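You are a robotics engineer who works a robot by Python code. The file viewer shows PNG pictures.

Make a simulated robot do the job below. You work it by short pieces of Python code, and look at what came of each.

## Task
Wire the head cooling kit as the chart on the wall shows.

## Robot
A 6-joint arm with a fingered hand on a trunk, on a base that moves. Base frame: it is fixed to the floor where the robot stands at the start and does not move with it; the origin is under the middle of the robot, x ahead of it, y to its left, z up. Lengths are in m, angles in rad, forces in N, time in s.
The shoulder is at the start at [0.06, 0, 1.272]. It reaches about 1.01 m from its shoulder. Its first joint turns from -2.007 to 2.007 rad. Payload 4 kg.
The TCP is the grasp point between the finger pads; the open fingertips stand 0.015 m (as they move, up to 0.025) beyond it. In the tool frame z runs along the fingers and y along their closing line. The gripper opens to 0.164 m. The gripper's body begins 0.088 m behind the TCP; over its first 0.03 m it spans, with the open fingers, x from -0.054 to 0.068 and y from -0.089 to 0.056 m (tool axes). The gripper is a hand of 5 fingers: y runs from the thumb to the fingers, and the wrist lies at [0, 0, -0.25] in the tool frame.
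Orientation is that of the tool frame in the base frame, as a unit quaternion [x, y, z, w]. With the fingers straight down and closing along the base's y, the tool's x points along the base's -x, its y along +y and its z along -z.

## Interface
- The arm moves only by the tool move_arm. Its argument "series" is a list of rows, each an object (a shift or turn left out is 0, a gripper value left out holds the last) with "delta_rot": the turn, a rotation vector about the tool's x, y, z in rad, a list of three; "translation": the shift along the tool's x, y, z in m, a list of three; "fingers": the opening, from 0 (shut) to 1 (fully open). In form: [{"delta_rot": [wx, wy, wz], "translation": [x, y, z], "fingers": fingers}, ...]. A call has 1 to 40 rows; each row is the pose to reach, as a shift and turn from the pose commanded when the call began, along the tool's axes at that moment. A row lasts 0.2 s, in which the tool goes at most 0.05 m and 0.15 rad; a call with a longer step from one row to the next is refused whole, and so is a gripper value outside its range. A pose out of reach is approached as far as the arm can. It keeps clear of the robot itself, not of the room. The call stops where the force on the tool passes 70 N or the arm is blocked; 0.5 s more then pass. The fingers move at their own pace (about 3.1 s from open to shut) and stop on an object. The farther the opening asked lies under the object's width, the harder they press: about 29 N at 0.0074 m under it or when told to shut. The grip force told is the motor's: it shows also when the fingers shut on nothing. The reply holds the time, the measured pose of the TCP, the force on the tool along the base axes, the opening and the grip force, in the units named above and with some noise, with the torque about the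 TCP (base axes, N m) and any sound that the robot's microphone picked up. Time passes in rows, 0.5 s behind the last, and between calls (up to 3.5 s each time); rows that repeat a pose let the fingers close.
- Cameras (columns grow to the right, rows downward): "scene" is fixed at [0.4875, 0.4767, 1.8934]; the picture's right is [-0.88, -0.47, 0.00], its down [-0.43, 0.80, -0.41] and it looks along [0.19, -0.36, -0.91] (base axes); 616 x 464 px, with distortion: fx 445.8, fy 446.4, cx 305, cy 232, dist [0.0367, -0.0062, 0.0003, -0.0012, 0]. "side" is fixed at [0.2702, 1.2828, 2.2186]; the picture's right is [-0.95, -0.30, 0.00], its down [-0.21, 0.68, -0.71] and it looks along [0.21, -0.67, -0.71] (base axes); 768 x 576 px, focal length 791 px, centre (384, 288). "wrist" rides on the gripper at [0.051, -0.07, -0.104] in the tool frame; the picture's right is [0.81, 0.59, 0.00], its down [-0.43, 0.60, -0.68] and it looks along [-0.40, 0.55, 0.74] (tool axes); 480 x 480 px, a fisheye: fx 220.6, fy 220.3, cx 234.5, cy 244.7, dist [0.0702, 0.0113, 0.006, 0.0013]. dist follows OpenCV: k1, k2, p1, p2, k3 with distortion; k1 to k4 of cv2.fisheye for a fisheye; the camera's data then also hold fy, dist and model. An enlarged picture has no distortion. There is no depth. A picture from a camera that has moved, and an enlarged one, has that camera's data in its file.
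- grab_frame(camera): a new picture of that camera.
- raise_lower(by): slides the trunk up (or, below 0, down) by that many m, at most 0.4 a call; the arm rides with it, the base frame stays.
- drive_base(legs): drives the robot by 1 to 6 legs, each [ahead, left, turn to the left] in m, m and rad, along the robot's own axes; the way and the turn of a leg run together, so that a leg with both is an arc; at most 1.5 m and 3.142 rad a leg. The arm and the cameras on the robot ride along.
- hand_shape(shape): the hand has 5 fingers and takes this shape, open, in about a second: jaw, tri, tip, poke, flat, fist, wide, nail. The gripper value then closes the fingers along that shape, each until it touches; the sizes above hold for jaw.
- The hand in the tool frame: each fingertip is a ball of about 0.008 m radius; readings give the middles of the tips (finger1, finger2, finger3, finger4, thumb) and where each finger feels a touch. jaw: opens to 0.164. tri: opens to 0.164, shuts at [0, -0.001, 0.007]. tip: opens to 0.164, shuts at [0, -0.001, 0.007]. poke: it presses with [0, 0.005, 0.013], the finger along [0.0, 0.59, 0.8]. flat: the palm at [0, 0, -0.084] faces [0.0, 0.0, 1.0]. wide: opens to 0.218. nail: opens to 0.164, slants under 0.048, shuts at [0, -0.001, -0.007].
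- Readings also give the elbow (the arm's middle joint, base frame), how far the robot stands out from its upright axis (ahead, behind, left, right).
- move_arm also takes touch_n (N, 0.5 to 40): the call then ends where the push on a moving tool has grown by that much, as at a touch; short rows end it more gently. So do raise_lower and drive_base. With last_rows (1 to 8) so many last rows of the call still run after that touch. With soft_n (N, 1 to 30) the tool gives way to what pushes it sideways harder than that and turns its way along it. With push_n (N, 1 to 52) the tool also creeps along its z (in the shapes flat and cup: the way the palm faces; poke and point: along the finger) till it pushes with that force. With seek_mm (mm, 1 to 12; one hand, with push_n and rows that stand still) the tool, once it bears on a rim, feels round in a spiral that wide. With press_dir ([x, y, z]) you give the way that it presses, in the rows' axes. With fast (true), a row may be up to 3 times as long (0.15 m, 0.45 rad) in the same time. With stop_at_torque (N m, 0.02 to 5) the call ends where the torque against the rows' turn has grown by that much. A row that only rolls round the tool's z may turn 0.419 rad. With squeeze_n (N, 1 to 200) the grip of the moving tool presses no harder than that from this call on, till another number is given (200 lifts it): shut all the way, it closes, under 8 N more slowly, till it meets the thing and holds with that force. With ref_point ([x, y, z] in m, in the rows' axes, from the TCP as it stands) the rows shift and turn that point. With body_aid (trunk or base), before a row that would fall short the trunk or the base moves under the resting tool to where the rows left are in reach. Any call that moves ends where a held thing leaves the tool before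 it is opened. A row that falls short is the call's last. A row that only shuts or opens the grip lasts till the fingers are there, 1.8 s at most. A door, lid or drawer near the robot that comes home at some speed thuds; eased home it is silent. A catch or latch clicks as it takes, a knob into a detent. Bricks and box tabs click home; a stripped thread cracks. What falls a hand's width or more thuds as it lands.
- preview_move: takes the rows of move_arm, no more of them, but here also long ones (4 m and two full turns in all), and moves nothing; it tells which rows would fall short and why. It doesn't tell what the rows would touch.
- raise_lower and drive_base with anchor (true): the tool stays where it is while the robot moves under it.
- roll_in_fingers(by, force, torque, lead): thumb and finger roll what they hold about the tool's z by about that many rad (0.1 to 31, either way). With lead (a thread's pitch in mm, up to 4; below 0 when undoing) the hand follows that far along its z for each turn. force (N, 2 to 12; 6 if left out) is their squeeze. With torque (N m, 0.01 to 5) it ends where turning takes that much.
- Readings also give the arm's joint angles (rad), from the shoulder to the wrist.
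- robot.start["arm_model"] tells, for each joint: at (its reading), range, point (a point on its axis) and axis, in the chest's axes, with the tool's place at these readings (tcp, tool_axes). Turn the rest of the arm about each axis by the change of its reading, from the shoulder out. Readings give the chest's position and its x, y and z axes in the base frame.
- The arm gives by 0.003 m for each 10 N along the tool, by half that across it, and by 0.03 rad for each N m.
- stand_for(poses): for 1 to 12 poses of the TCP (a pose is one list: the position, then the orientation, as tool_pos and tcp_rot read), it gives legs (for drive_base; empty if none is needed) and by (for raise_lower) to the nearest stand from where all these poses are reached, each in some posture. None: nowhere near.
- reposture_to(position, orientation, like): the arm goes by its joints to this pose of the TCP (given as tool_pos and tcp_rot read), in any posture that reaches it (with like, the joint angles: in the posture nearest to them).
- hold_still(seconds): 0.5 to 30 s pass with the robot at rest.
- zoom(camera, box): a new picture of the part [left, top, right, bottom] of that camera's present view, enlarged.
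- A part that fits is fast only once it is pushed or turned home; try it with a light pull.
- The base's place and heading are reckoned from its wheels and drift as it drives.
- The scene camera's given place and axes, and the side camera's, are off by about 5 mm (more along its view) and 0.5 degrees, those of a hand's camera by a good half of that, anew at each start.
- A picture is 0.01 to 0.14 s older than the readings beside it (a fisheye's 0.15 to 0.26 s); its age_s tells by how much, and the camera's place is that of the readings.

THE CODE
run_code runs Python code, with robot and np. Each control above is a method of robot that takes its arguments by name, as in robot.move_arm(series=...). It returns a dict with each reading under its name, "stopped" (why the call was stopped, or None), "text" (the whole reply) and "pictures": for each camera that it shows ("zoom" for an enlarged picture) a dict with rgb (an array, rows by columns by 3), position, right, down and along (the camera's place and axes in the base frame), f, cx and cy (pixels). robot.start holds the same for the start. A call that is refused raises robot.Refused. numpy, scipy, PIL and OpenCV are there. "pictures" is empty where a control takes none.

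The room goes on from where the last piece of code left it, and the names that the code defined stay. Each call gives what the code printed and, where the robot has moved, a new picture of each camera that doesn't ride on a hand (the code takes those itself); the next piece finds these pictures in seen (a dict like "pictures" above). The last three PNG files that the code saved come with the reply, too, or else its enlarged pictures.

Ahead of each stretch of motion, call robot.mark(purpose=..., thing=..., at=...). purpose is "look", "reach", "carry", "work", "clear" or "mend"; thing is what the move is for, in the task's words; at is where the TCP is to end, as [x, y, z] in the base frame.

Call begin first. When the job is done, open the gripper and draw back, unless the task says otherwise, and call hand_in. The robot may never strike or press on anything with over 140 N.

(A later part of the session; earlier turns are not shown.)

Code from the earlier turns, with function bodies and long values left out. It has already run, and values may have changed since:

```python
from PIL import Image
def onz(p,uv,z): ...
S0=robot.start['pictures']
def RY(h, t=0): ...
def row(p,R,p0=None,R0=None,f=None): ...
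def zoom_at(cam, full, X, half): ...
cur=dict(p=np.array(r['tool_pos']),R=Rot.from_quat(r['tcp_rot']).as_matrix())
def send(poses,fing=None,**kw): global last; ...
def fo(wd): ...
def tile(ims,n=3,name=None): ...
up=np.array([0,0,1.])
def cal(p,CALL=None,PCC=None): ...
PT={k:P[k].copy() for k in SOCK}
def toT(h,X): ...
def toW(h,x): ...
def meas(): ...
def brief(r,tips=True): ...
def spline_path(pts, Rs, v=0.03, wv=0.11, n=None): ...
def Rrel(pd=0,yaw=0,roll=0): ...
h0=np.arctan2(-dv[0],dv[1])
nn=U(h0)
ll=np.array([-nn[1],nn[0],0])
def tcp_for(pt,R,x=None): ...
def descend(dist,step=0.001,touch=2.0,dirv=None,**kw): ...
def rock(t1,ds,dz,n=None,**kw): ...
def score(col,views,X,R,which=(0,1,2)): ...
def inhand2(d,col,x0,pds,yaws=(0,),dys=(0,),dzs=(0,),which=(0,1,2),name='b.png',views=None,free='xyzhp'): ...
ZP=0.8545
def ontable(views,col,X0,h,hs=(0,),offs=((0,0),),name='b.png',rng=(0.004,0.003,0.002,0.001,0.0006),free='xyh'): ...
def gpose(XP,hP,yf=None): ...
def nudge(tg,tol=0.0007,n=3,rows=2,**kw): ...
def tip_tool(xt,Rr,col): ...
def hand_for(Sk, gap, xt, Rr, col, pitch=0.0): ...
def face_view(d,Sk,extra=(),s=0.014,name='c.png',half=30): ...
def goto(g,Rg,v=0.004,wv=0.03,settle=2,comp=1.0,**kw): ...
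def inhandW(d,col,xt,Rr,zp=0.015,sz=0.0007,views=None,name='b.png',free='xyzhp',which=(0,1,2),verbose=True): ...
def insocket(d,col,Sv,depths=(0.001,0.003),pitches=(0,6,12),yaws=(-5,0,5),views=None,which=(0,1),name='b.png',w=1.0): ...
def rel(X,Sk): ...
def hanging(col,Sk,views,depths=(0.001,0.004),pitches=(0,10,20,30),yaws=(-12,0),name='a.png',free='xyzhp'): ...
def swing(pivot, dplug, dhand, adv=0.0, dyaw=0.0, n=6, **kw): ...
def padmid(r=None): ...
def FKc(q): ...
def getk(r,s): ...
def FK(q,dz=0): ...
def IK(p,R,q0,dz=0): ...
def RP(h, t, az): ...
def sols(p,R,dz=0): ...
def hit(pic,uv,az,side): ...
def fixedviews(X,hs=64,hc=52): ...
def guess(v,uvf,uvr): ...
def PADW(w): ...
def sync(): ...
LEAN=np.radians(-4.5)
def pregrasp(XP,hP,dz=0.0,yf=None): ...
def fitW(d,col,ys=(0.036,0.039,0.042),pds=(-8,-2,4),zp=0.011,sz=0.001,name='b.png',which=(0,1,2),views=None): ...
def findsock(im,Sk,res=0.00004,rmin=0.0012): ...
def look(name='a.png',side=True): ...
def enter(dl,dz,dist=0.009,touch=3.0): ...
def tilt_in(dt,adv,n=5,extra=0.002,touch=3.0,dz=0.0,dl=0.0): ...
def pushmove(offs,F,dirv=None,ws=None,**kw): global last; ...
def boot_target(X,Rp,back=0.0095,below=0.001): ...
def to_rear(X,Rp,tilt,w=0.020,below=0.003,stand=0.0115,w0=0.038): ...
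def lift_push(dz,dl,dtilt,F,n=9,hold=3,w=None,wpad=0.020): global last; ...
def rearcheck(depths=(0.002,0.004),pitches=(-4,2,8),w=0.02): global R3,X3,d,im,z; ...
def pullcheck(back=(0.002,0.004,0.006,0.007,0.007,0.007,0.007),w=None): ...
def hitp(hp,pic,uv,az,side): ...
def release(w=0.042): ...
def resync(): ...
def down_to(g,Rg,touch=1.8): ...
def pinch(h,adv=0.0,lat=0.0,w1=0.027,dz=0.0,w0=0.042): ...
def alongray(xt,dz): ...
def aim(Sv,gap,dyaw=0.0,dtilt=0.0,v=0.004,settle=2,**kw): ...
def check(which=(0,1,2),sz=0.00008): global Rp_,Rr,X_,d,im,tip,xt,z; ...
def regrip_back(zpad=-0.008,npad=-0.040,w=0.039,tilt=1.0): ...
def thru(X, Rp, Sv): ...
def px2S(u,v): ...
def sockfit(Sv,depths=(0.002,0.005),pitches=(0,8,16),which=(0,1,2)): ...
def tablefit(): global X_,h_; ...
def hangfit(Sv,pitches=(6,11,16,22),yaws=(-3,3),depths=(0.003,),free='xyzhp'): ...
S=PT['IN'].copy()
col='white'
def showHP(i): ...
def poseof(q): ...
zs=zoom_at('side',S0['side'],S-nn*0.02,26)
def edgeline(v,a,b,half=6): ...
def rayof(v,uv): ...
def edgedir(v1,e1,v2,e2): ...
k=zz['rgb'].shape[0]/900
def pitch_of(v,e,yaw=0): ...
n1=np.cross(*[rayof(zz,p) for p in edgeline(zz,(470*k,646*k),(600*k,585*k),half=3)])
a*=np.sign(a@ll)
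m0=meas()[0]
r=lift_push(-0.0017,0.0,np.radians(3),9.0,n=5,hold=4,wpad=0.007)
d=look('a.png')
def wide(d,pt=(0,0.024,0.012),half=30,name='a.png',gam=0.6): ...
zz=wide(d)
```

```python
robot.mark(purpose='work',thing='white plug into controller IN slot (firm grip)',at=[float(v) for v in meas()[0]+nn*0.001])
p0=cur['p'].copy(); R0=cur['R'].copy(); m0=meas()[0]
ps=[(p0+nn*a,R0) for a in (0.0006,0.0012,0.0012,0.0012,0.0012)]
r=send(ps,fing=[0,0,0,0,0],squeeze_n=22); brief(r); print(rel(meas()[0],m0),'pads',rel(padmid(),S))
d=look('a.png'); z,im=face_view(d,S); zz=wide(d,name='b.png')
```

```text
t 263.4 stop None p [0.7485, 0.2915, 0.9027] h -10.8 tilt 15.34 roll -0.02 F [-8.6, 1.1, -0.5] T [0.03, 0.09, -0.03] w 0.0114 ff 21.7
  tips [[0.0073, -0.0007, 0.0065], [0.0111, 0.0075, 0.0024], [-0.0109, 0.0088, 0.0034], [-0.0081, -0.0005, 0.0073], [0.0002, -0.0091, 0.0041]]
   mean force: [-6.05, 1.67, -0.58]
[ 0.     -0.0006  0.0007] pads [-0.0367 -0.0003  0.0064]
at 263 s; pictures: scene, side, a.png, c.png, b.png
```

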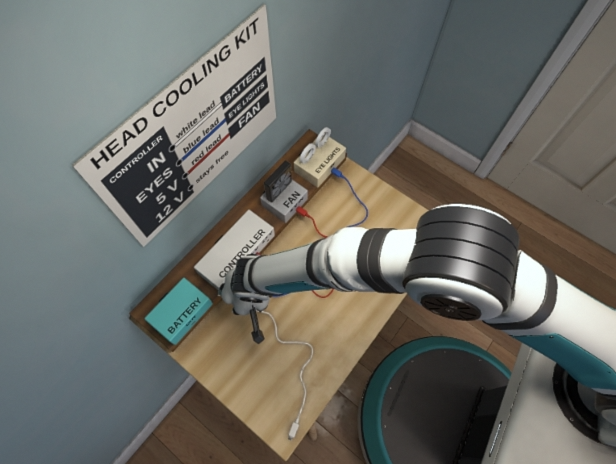

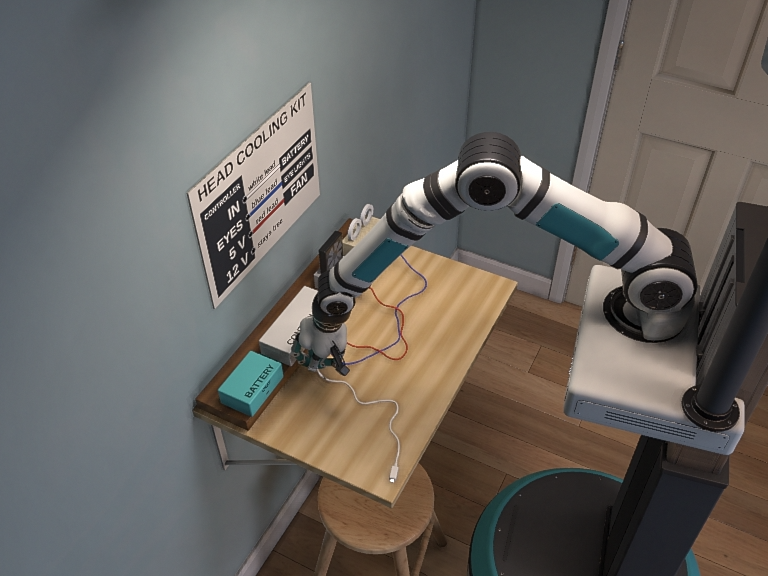

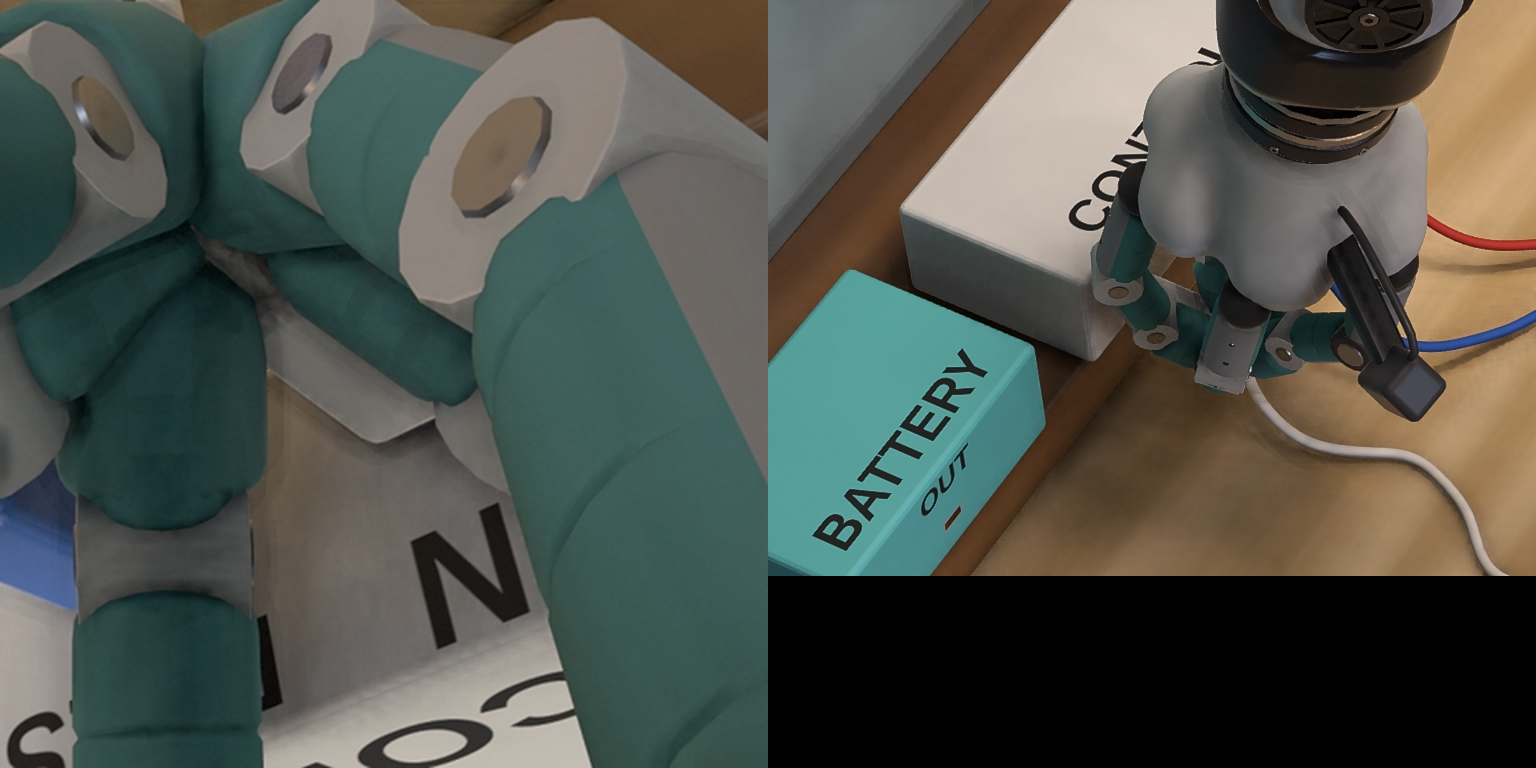

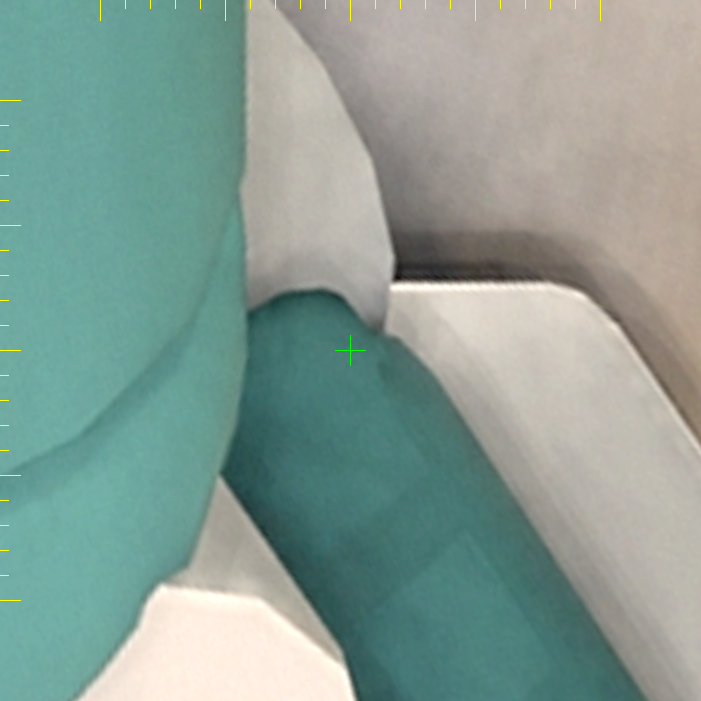

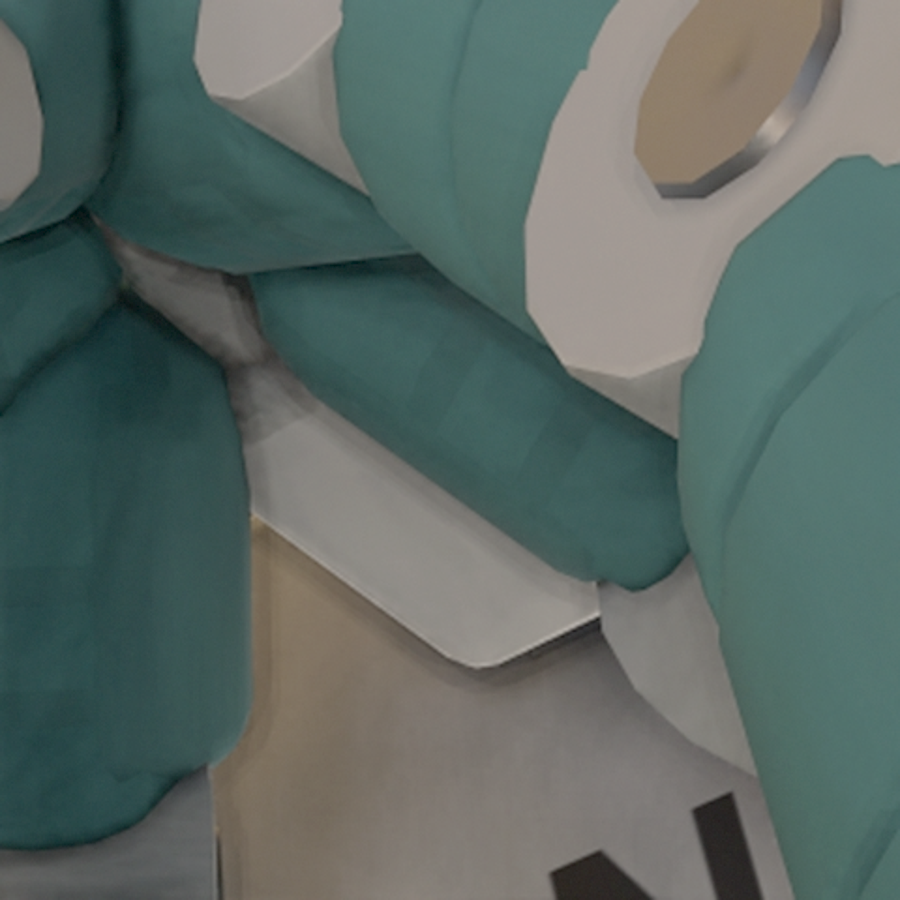

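```python
robot.mark(purpose='work',thing='white plug into controller IN slot (press home)',at=[float(v) for v in meas()[0]+nn*0.006])
m0=meas()[0]
r=pushmove([np.zeros(3)]*9,14.0); brief(r); print(rel(meas()[0],m0),'pads',rel(padmid(),S))
d=look('a.png'); z,im=face_view(d,S); zz=wide(d,name='b.png')
```

```text
t 265.5 stop None p [0.7512, 0.2903, 0.9017] h -10.9 tilt 15.26 roll 0.07 F [-13.6, 3.4, 1.2] T [0.01, 0.07, -0.01] w 0.0111 ff 22.2
  tips [[0.0073, -0.0009, 0.0053], [0.0098, 0.0083, 0.0025], [-0.0109, 0.0088, 0.0034], [-0.0081, -0.0005, 0.0073], [-0.0006, -0.0103, 0.0044]]
   mean force: [-10.97, 2.12, 0.32]
   heard: snap
[ 0.0029 -0.0007 -0.001 ] pads [-0.0334 -0.0017  0.0055]
at 266 s; pictures: scene, side, a.png, c.png, b.png
```

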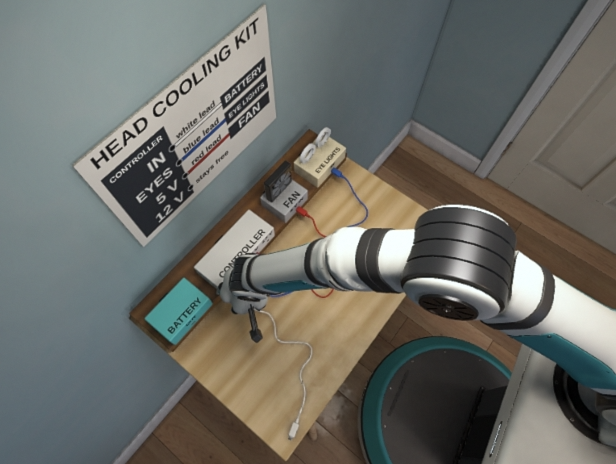

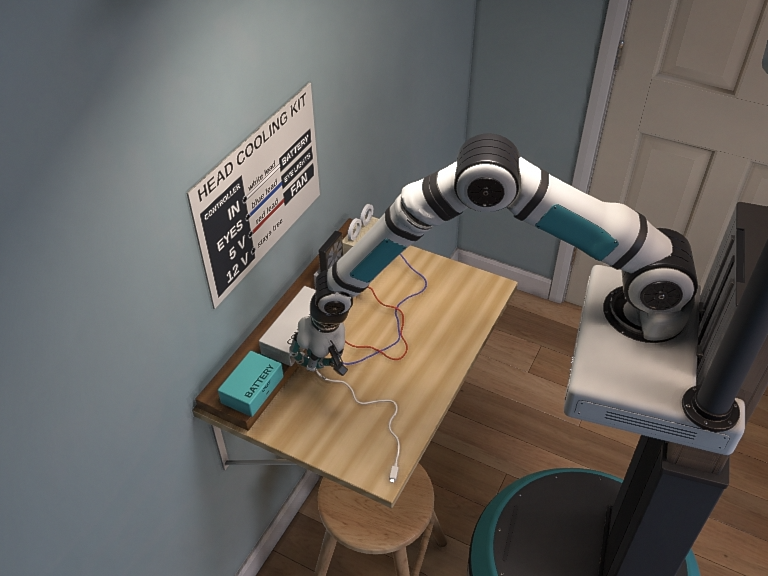

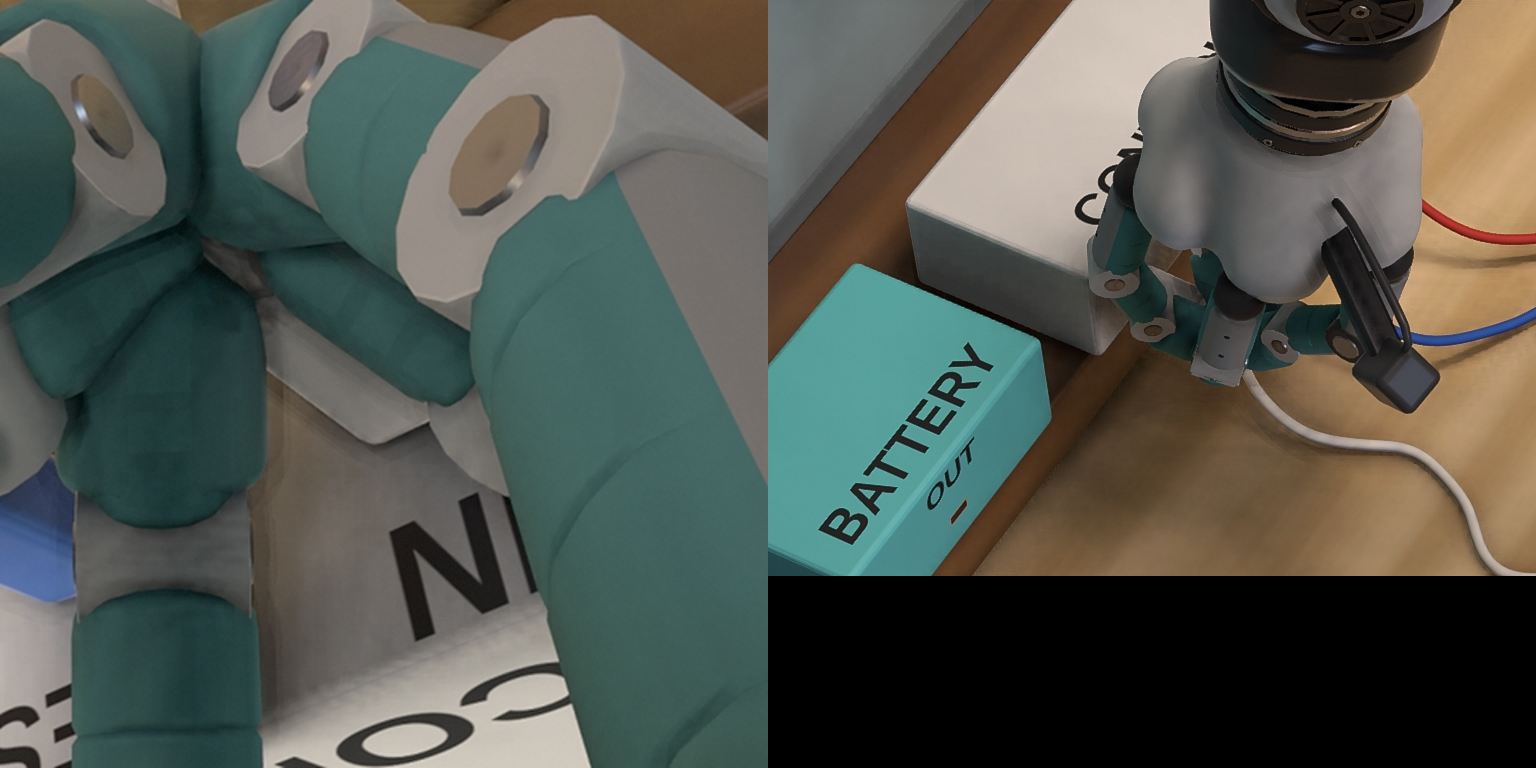

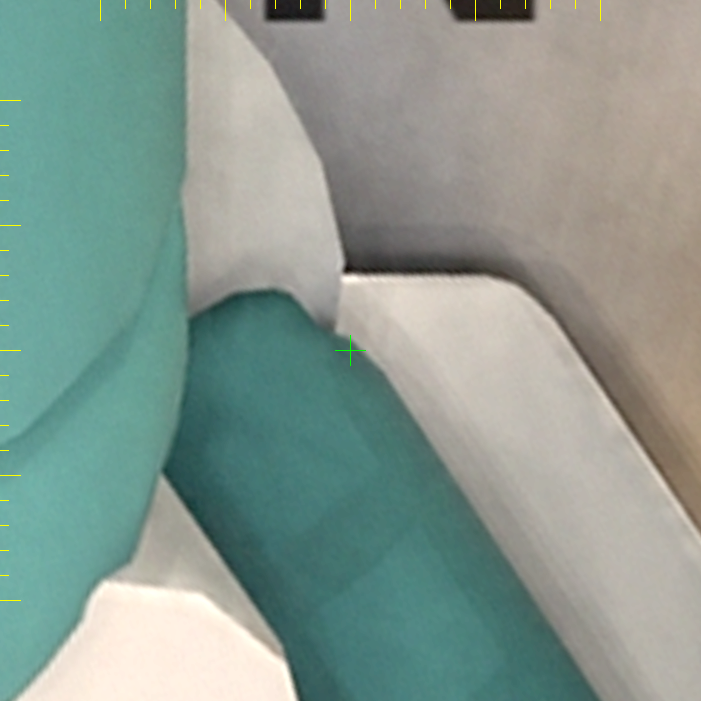

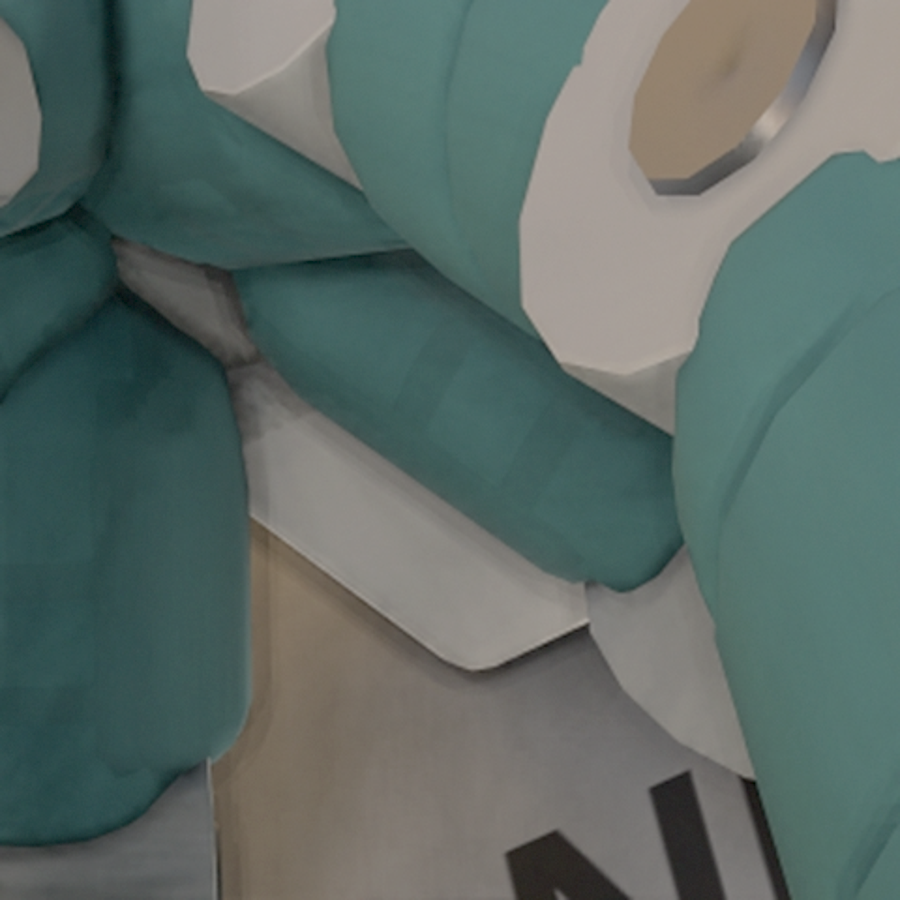

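```python
robot.mark(purpose='work',thing='white plug in controller IN slot (light pull)',at=[float(v) for v in meas()[0]-nn*0.001])
m0=meas()[0]
r=pullcheck(back=(0.001,0.002,0.0027,0.0027,0.0027,0.0027)); print(rel(meas()[0],m0))
d=look('a.png')
```

```text
t 266.8 stop None p [0.7508, 0.2904, 0.9021] h -10.89 tilt 15.51 roll 0.01 F [-7.7, 2.5, -0.3] T [-0.01, 0.04, 0.03] w 0.0111 ff 21.8
  tips [[0.0073, -0.0009, 0.0053], [0.0098, 0.0083, 0.0025], [-0.0096, 0.0081, 0.0029], [-0.0081, -0.0005, 0.0073], [-0.0006, -0.0103, 0.0044]]
   mean force: [-8.46, 2.1, 0.1]
pad [-0.0342 -0.001   0.0061]
[-0.0004  0.      0.0004]
at 267 s; pictures: scene, side, a.png
```

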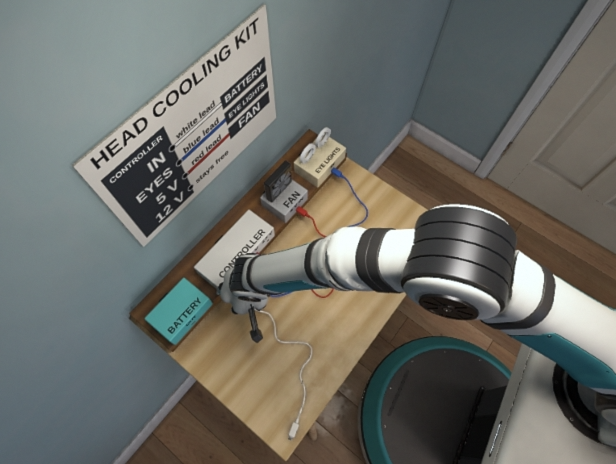

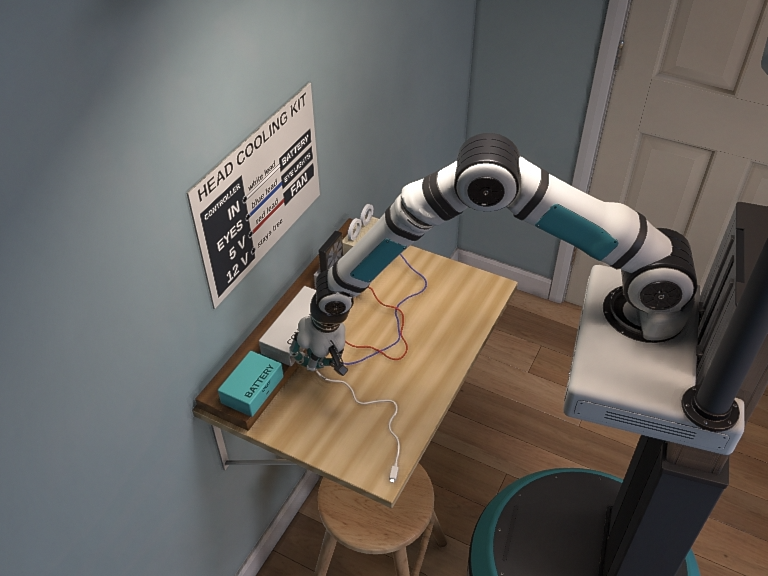

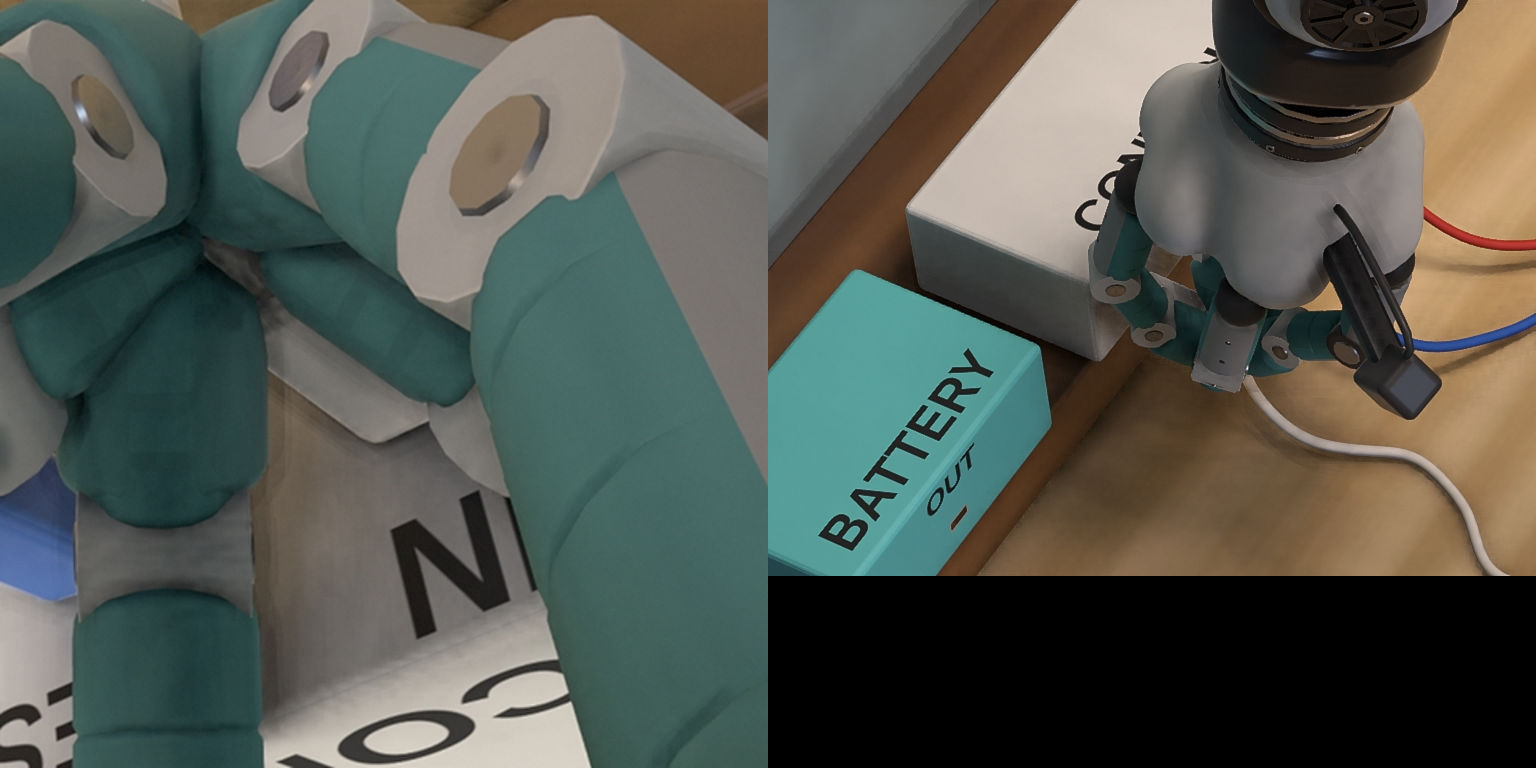

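```python
m0=meas()[0]
r=pullcheck(back=(0.0018,0.0036,0.0052,0.0052,0.0052,0.0052)); print(rel(meas()[0],m0))
d=look('a.png')
```

```text
t 268.1 stop None p [0.7481, 0.2927, 0.9035] h -10.74 tilt 15.75 roll 0.09 F [-3.1, 0.2, 0.0] T [0.01, 0.0, -0.02] w 0.011 ff 22.7
  tips [[0.0073, -0.0003, 0.0051], [0.0095, 0.0085, 0.0028], [-0.0099, 0.0079, 0.0034], [-0.0073, -0.0006, 0.0074], [-0.0003, -0.0097, 0.0037]]
   mean force: [-3.62, 0.15, 0.96]
pad [-0.0372  0.0005  0.0071]
[-0.0031  0.0018  0.0014]
at 268 s; pictures: scene, side, a.png
```

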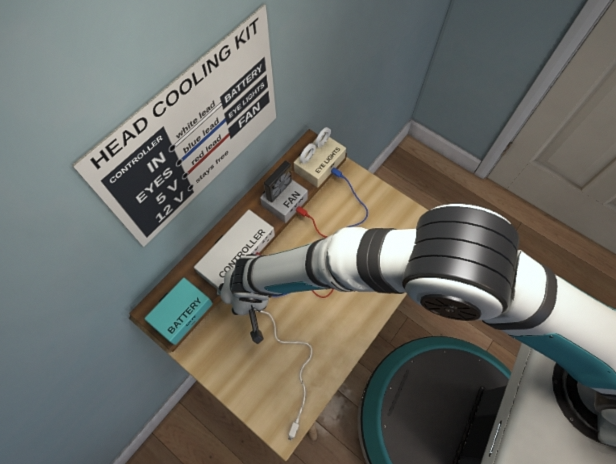

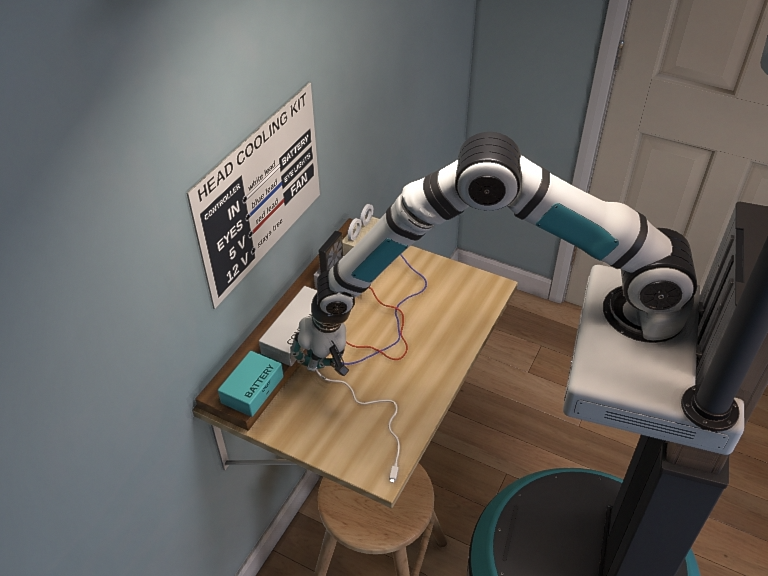

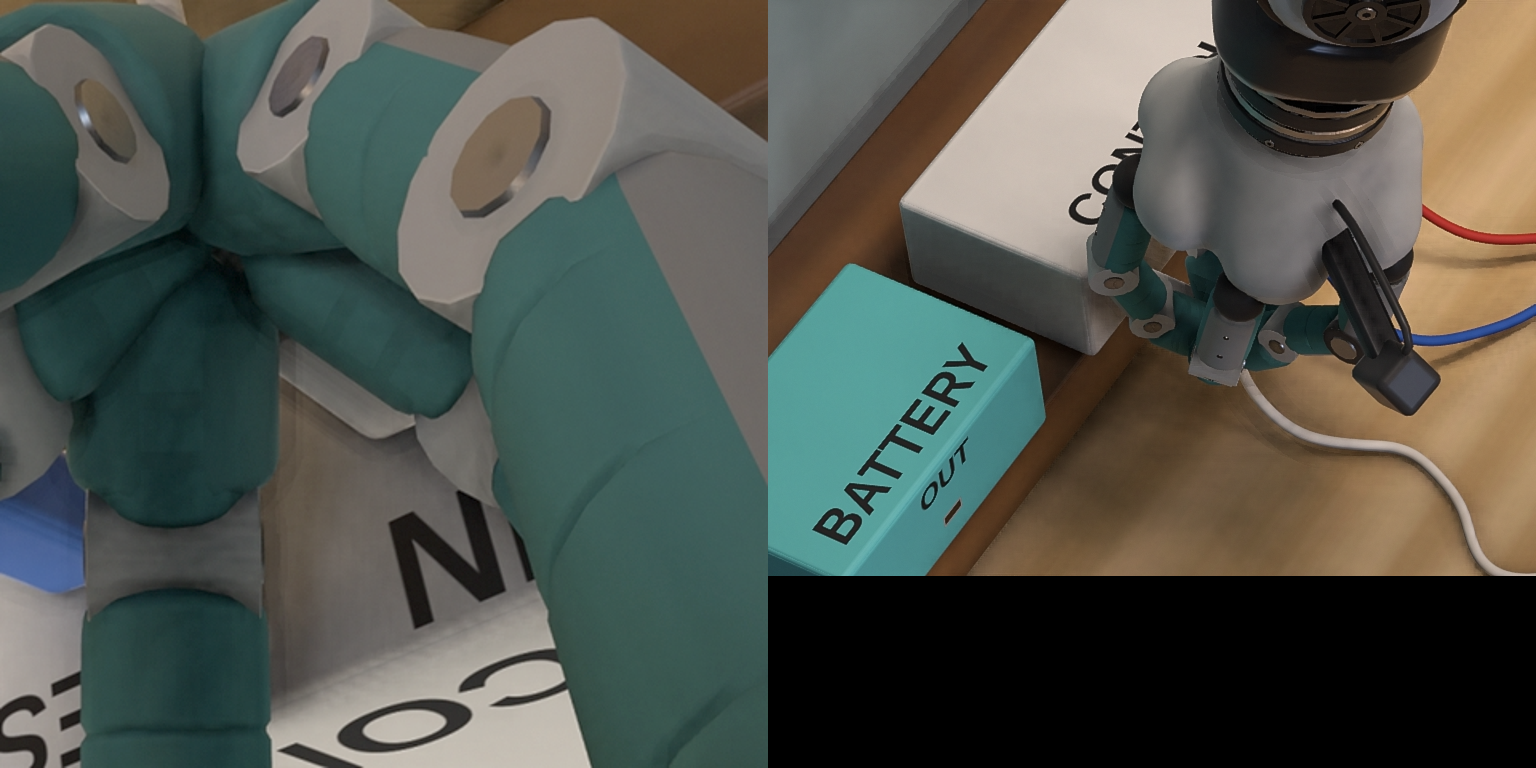

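```python
m0=meas()[0]; c0=cur['p'].copy(); R0=cur['R'].copy()
r=send([(c0-nn*0.001*i,R0) for i in range(1,9)],touch_n=5.5); brief(r); print(rel(meas()[0],m0),'pads',rel(padmid(),S))
d=look('a.png')
```

```text
t 269.7 stop stopped in row 6: the force on the tool changed by as much as was asked; the commanded pose now lies on the row's line, as far along as the tool got p [0.7466, 0.2926, 0.9026] h -10.74 tilt 15.75 roll 0.09 F [2.7, 0.3, -0.3] T [0.02, 0.01, 0.05] w 0.0102 ff 22.3
  tips [[0.0059, -0.0007, 0.0052], [0.0075, 0.0084, 0.0033], [-0.007, 0.0082, 0.0033], [-0.0051, -0.0007, 0.0059], [0.0006, -0.0079, 0.0038]]
   stopped in row 6: the force on the tool changed by as much as was asked; the commanded pose now lies on the row's line, as far along as the tool got
[-0.0015 -0.0004 -0.0009] pads [-0.0385  0.0006  0.006 ]
at 270 s; pictures: scene, side, a.png
```

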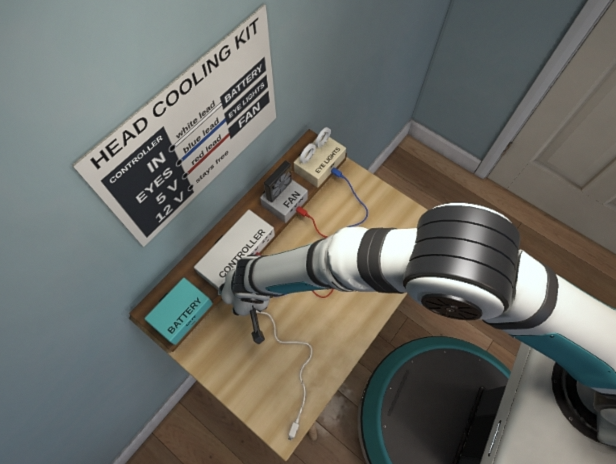

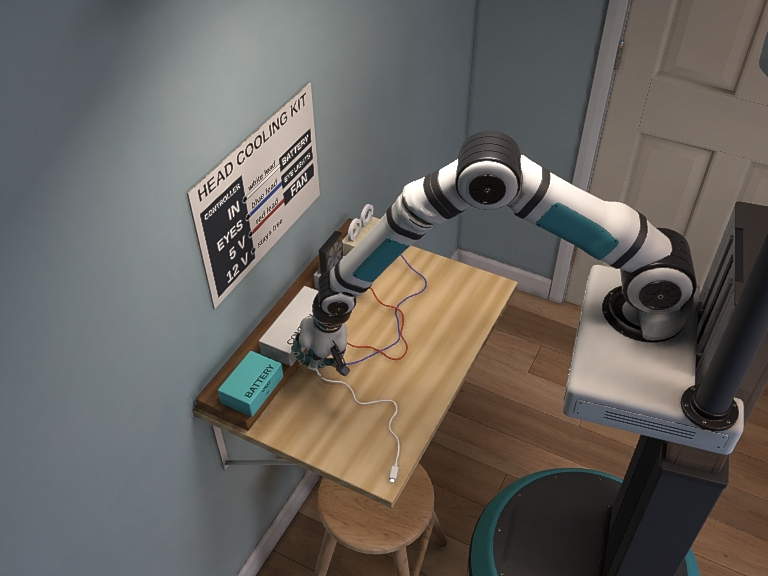

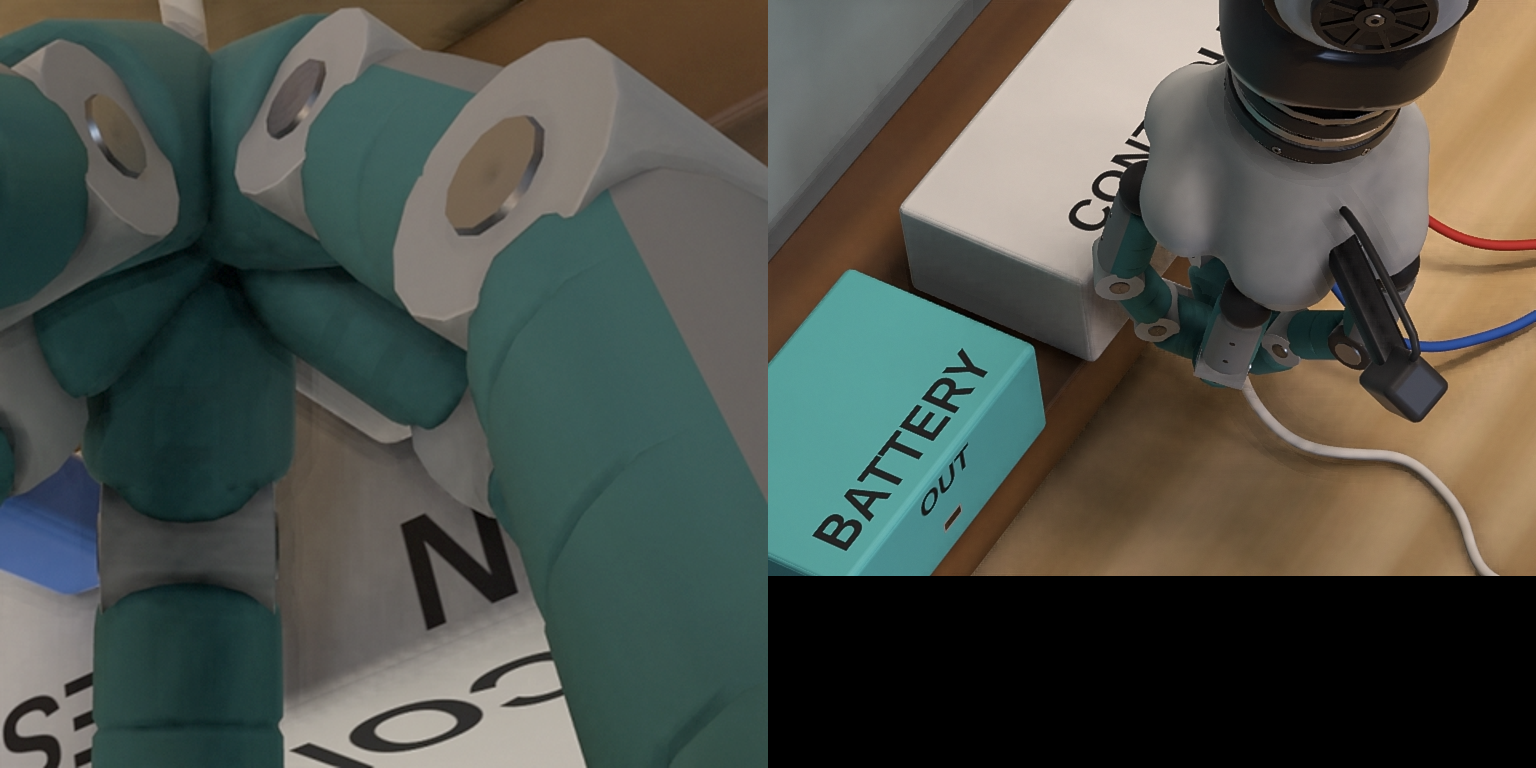

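```python
Xg=onz(cal(S0['side']),(392,477),ZP); print(Xg)
vL=fixedviews(Xg,48,40)
tile([vL[0]['rgb'],vL[1]['rgb']],2,'a.png')
```

```text
[0.515  0.4909 0.8545]
at 270 s; pictures: a.png
```

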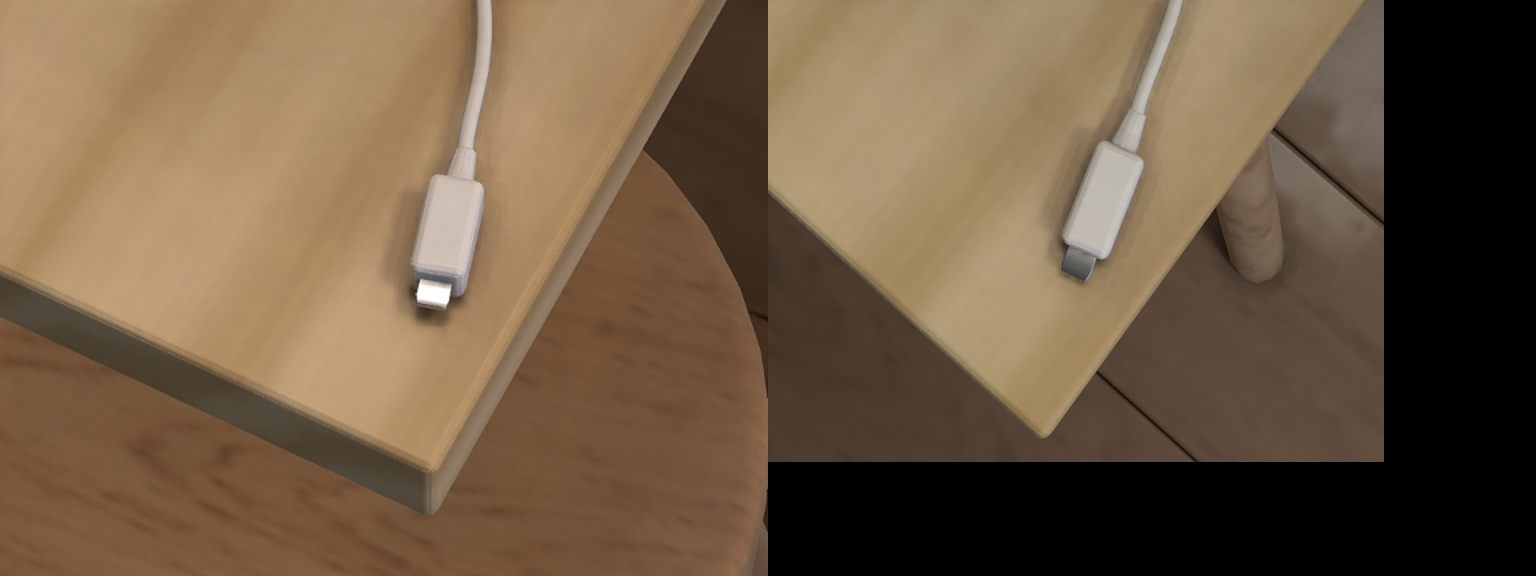

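```python
a,hg=guess(vL[0],(436,288),(463,165)); print(a,np.degrees(hg))
XP,hP=ontable(vL,'white',a,hg,hs=(-4,0,4),offs=((0,0),(0.003,0),(-0.003,0),(0,0.003),(0,-0.003)),name='c.png')
assert np.linalg.norm(XP-a)<0.006
robot.mark(purpose='clear',thing='white plug in controller IN slot',at=[float(v) for v in meas()[0]-nn*0.02+up*0.036])
c0=cur['p'].copy(); R0=cur['R'].copy()
ps=[(c0,R0),(c0-nn*0.003,R0),(c0-nn*0.008,R0),(c0-nn*0.012+up*0.006,R0),(c0-nn*0.016+up*0.020,R0),(c0-nn*0.019+up*0.036,R0)]
r=send(ps,fing=[fo(x) for x in (0.022,0.033,0.042,0.042,0.042,0.042)],squeeze_n=22); brief(r,True)
assert r['stopped'] is None
g,Rg=pregrasp(XP,hP,dz=0.018)
robot.mark(purpose='reach',thing='white lead, free plug',at=[float(v) for v in g])
p0=cur['p'].copy()
m1=p0+(g-p0)*0.3; m1[2]=0.96; m2=p0+(g-p0)*0.85; m2[2]=0.925
ps=spline_path([m1,m2,g],[RY(h0+(hP-h0)*0.3,np.radians(8)),RY(h0+(hP-h0)*0.9,LEAN),Rg]); ps+=[ps[-1]]
pv=robot.preview_move(series=[row(p,R) for p,R in ps]); print(len(ps),pv['text'][:300])
r=send(ps,fing=fo(0.042)); brief(r,False)
d=look('a.png')
XP,hP=ontable([d['zt']],col,XP,hP,hs=(-3,3),offs=((0,0),(0.003,0),(-0.003,0),(0,0.003),(0,-0.003)),name='b.png')
print(toT(d,XP))
```

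```text
[0.5122 0.4971 0.8545] 95.91623913739458
on table [0.5127 0.4951 0.8545] 95.5 score 98.6
t 272.0 stop None p [0.7271, 0.2972, 0.939] h -10.82 tilt 15.84 roll 0.03 F [1.1, -0.1, 0.2] T [-0.03, 0.0, -0.03] w 0.0418 ff 0.1
  tips [[0.0267, -0.0084, 0.006], [0.0173, 0.0236, 0.0069], [-0.0174, 0.0223, 0.0052], [-0.0278, -0.0091, 0.0059], [-0.0001, -0.0292, 0.007]]
19 every row is in reach
fingertips at the last pose, as now bent (base frame): [[0.492, 0.439, 0.879], [0.499, 0.473, 0.876], [0.533, 0.475, 0.876], [0.547, 0.444, 0.879], [0.521, 0.422, 0.88]]
t 276.0 stop None p [0.5167, 0.4519, 0.8844] h 95.4 tilt -4.58 roll 0.22 F [0.0, 0.1, -0.7] T [0.05, -0.02, 0.04] w 0.0418 ff 0.0
on table [0.5108 0.4926 0.8545] 95.4 score 50.1
[0.0029 0.0444 0.0271]
at 276 s; pictures: scene, side, c.png, a.png, b.png
```

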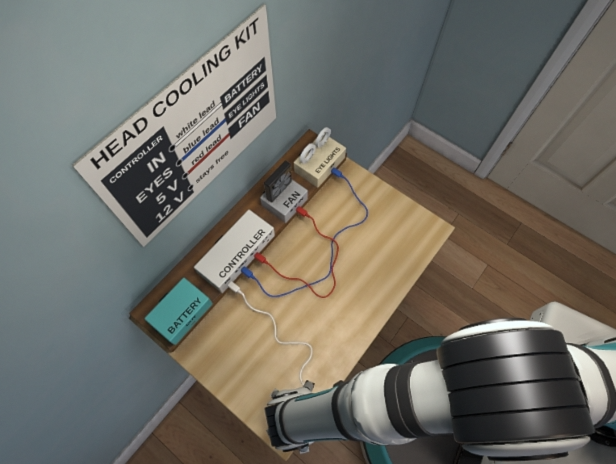

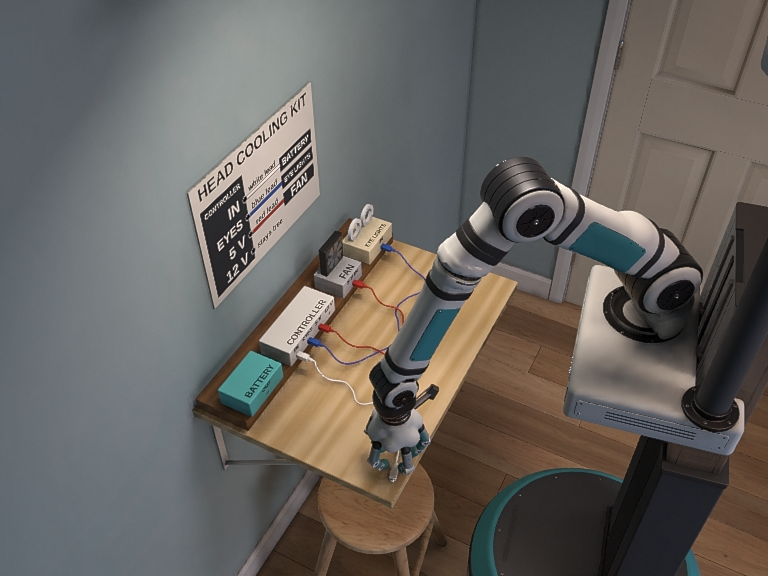

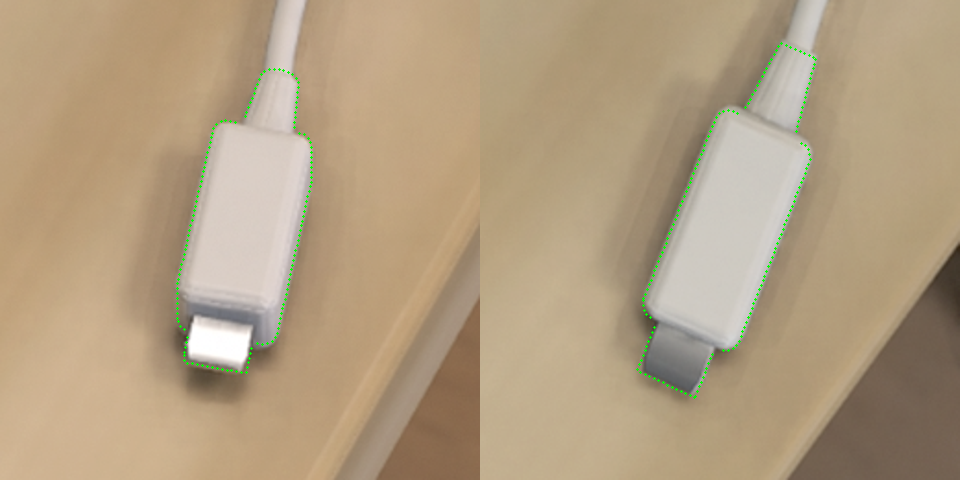

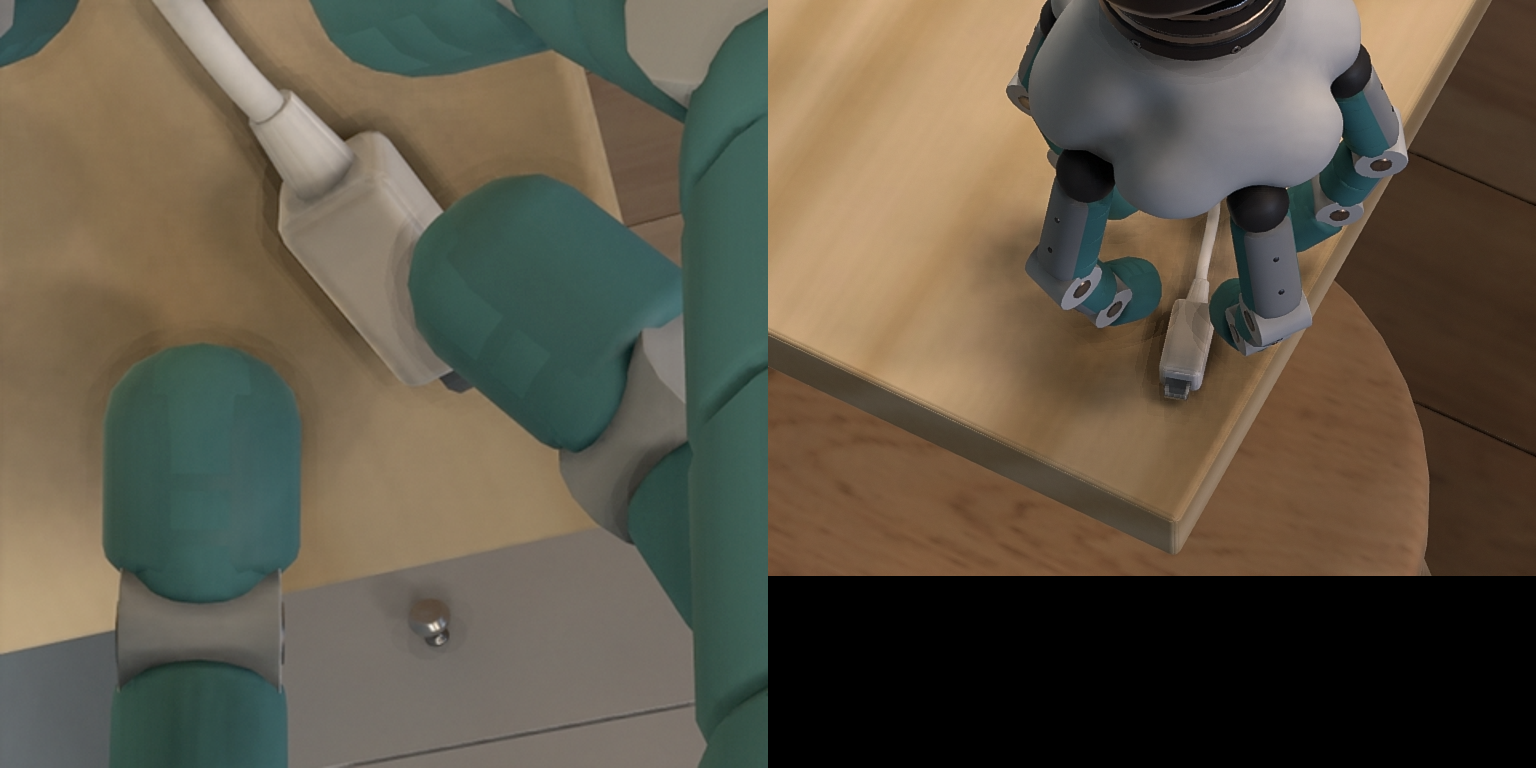

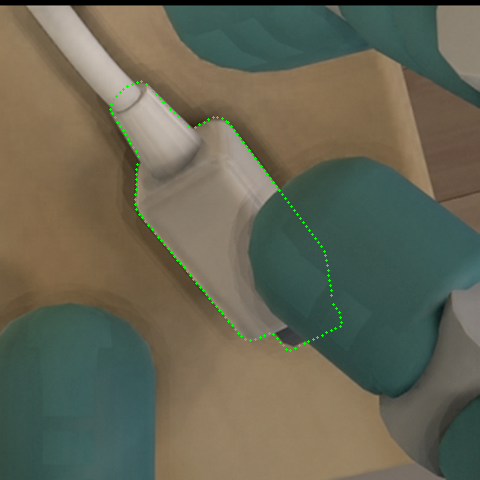

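```python
zsI=zoom_at('side',S0['side'],PT['IN']+ll*0.02,56); zcI=zoom_at('scene',S0['scene'],PT['IN']+ll*0.02,56)
tile([zsI['rgb'],zcI['rgb']],2,'c.png')
g,Rg=pregrasp(XP,hP)
robot.mark(purpose='reach',thing='white lead, free plug',at=[float(v) for v in g])
r=down_to(g,Rg); brief(r)
d=look('a.png'); x2=tablefit()
xt,Rr,X,Rp=inhand2(d,col,x2,pds=(-4.5,),dzs=(-0.001,0,0.001))
```

```text
t 278.5 stop stopped in row 10: the force on the tool changed by as much as was asked; the commanded pose now lies on the row's line, as far along as the tool got p [0.5151, 0.4491, 0.8664] h 95.29 tilt -4.47 roll 0.21 F [0.6, 0.0, 1.0] T [0.0, -0.01, 0.01] w 0.0416 ff 0.0
  tips [[0.0267, -0.0084, 0.006], [0.0173, 0.0236, 0.0069], [-0.0174, 0.0223, 0.0052], [-0.0278, -0.0091, 0.0059], [-0.0001, -0.0292, 0.007]]
   stopped in row 10: the force on the tool changed by as much as was asked; the commanded pose now lies on the row's line, as far along as the tool got
on table [0.5119 0.4917 0.8545] 95.1 score 44.1
in tool [-0.0001  0.0448  0.0095] at touch height [-0.0001  0.0448  0.0095] [0.5159 0.4479 0.8676] [0.5151 0.4491 0.8664]
 score 72.5 in tool [-0.0012  0.0469  0.0117] yaw 1.0 pitch down -5.6 | world [0.5128 0.4936 0.8521] [96.3  1.1  0.1]
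 score 72.5 in tool [-0.0012  0.0469  0.0117] yaw 1.0 pitch down -5.7 | world [0.5128 0.4936 0.8521] [96.4  1.2  0.1]
 score 73.0 in tool [-0.0012  0.0469  0.0117] yaw 1.0 pitch down -5.7 | world [0.5128 0.4936 0.8521] [96.4  1.1  0.1]
at 278 s; pictures: scene, side, c.png, a.png, b.png
```

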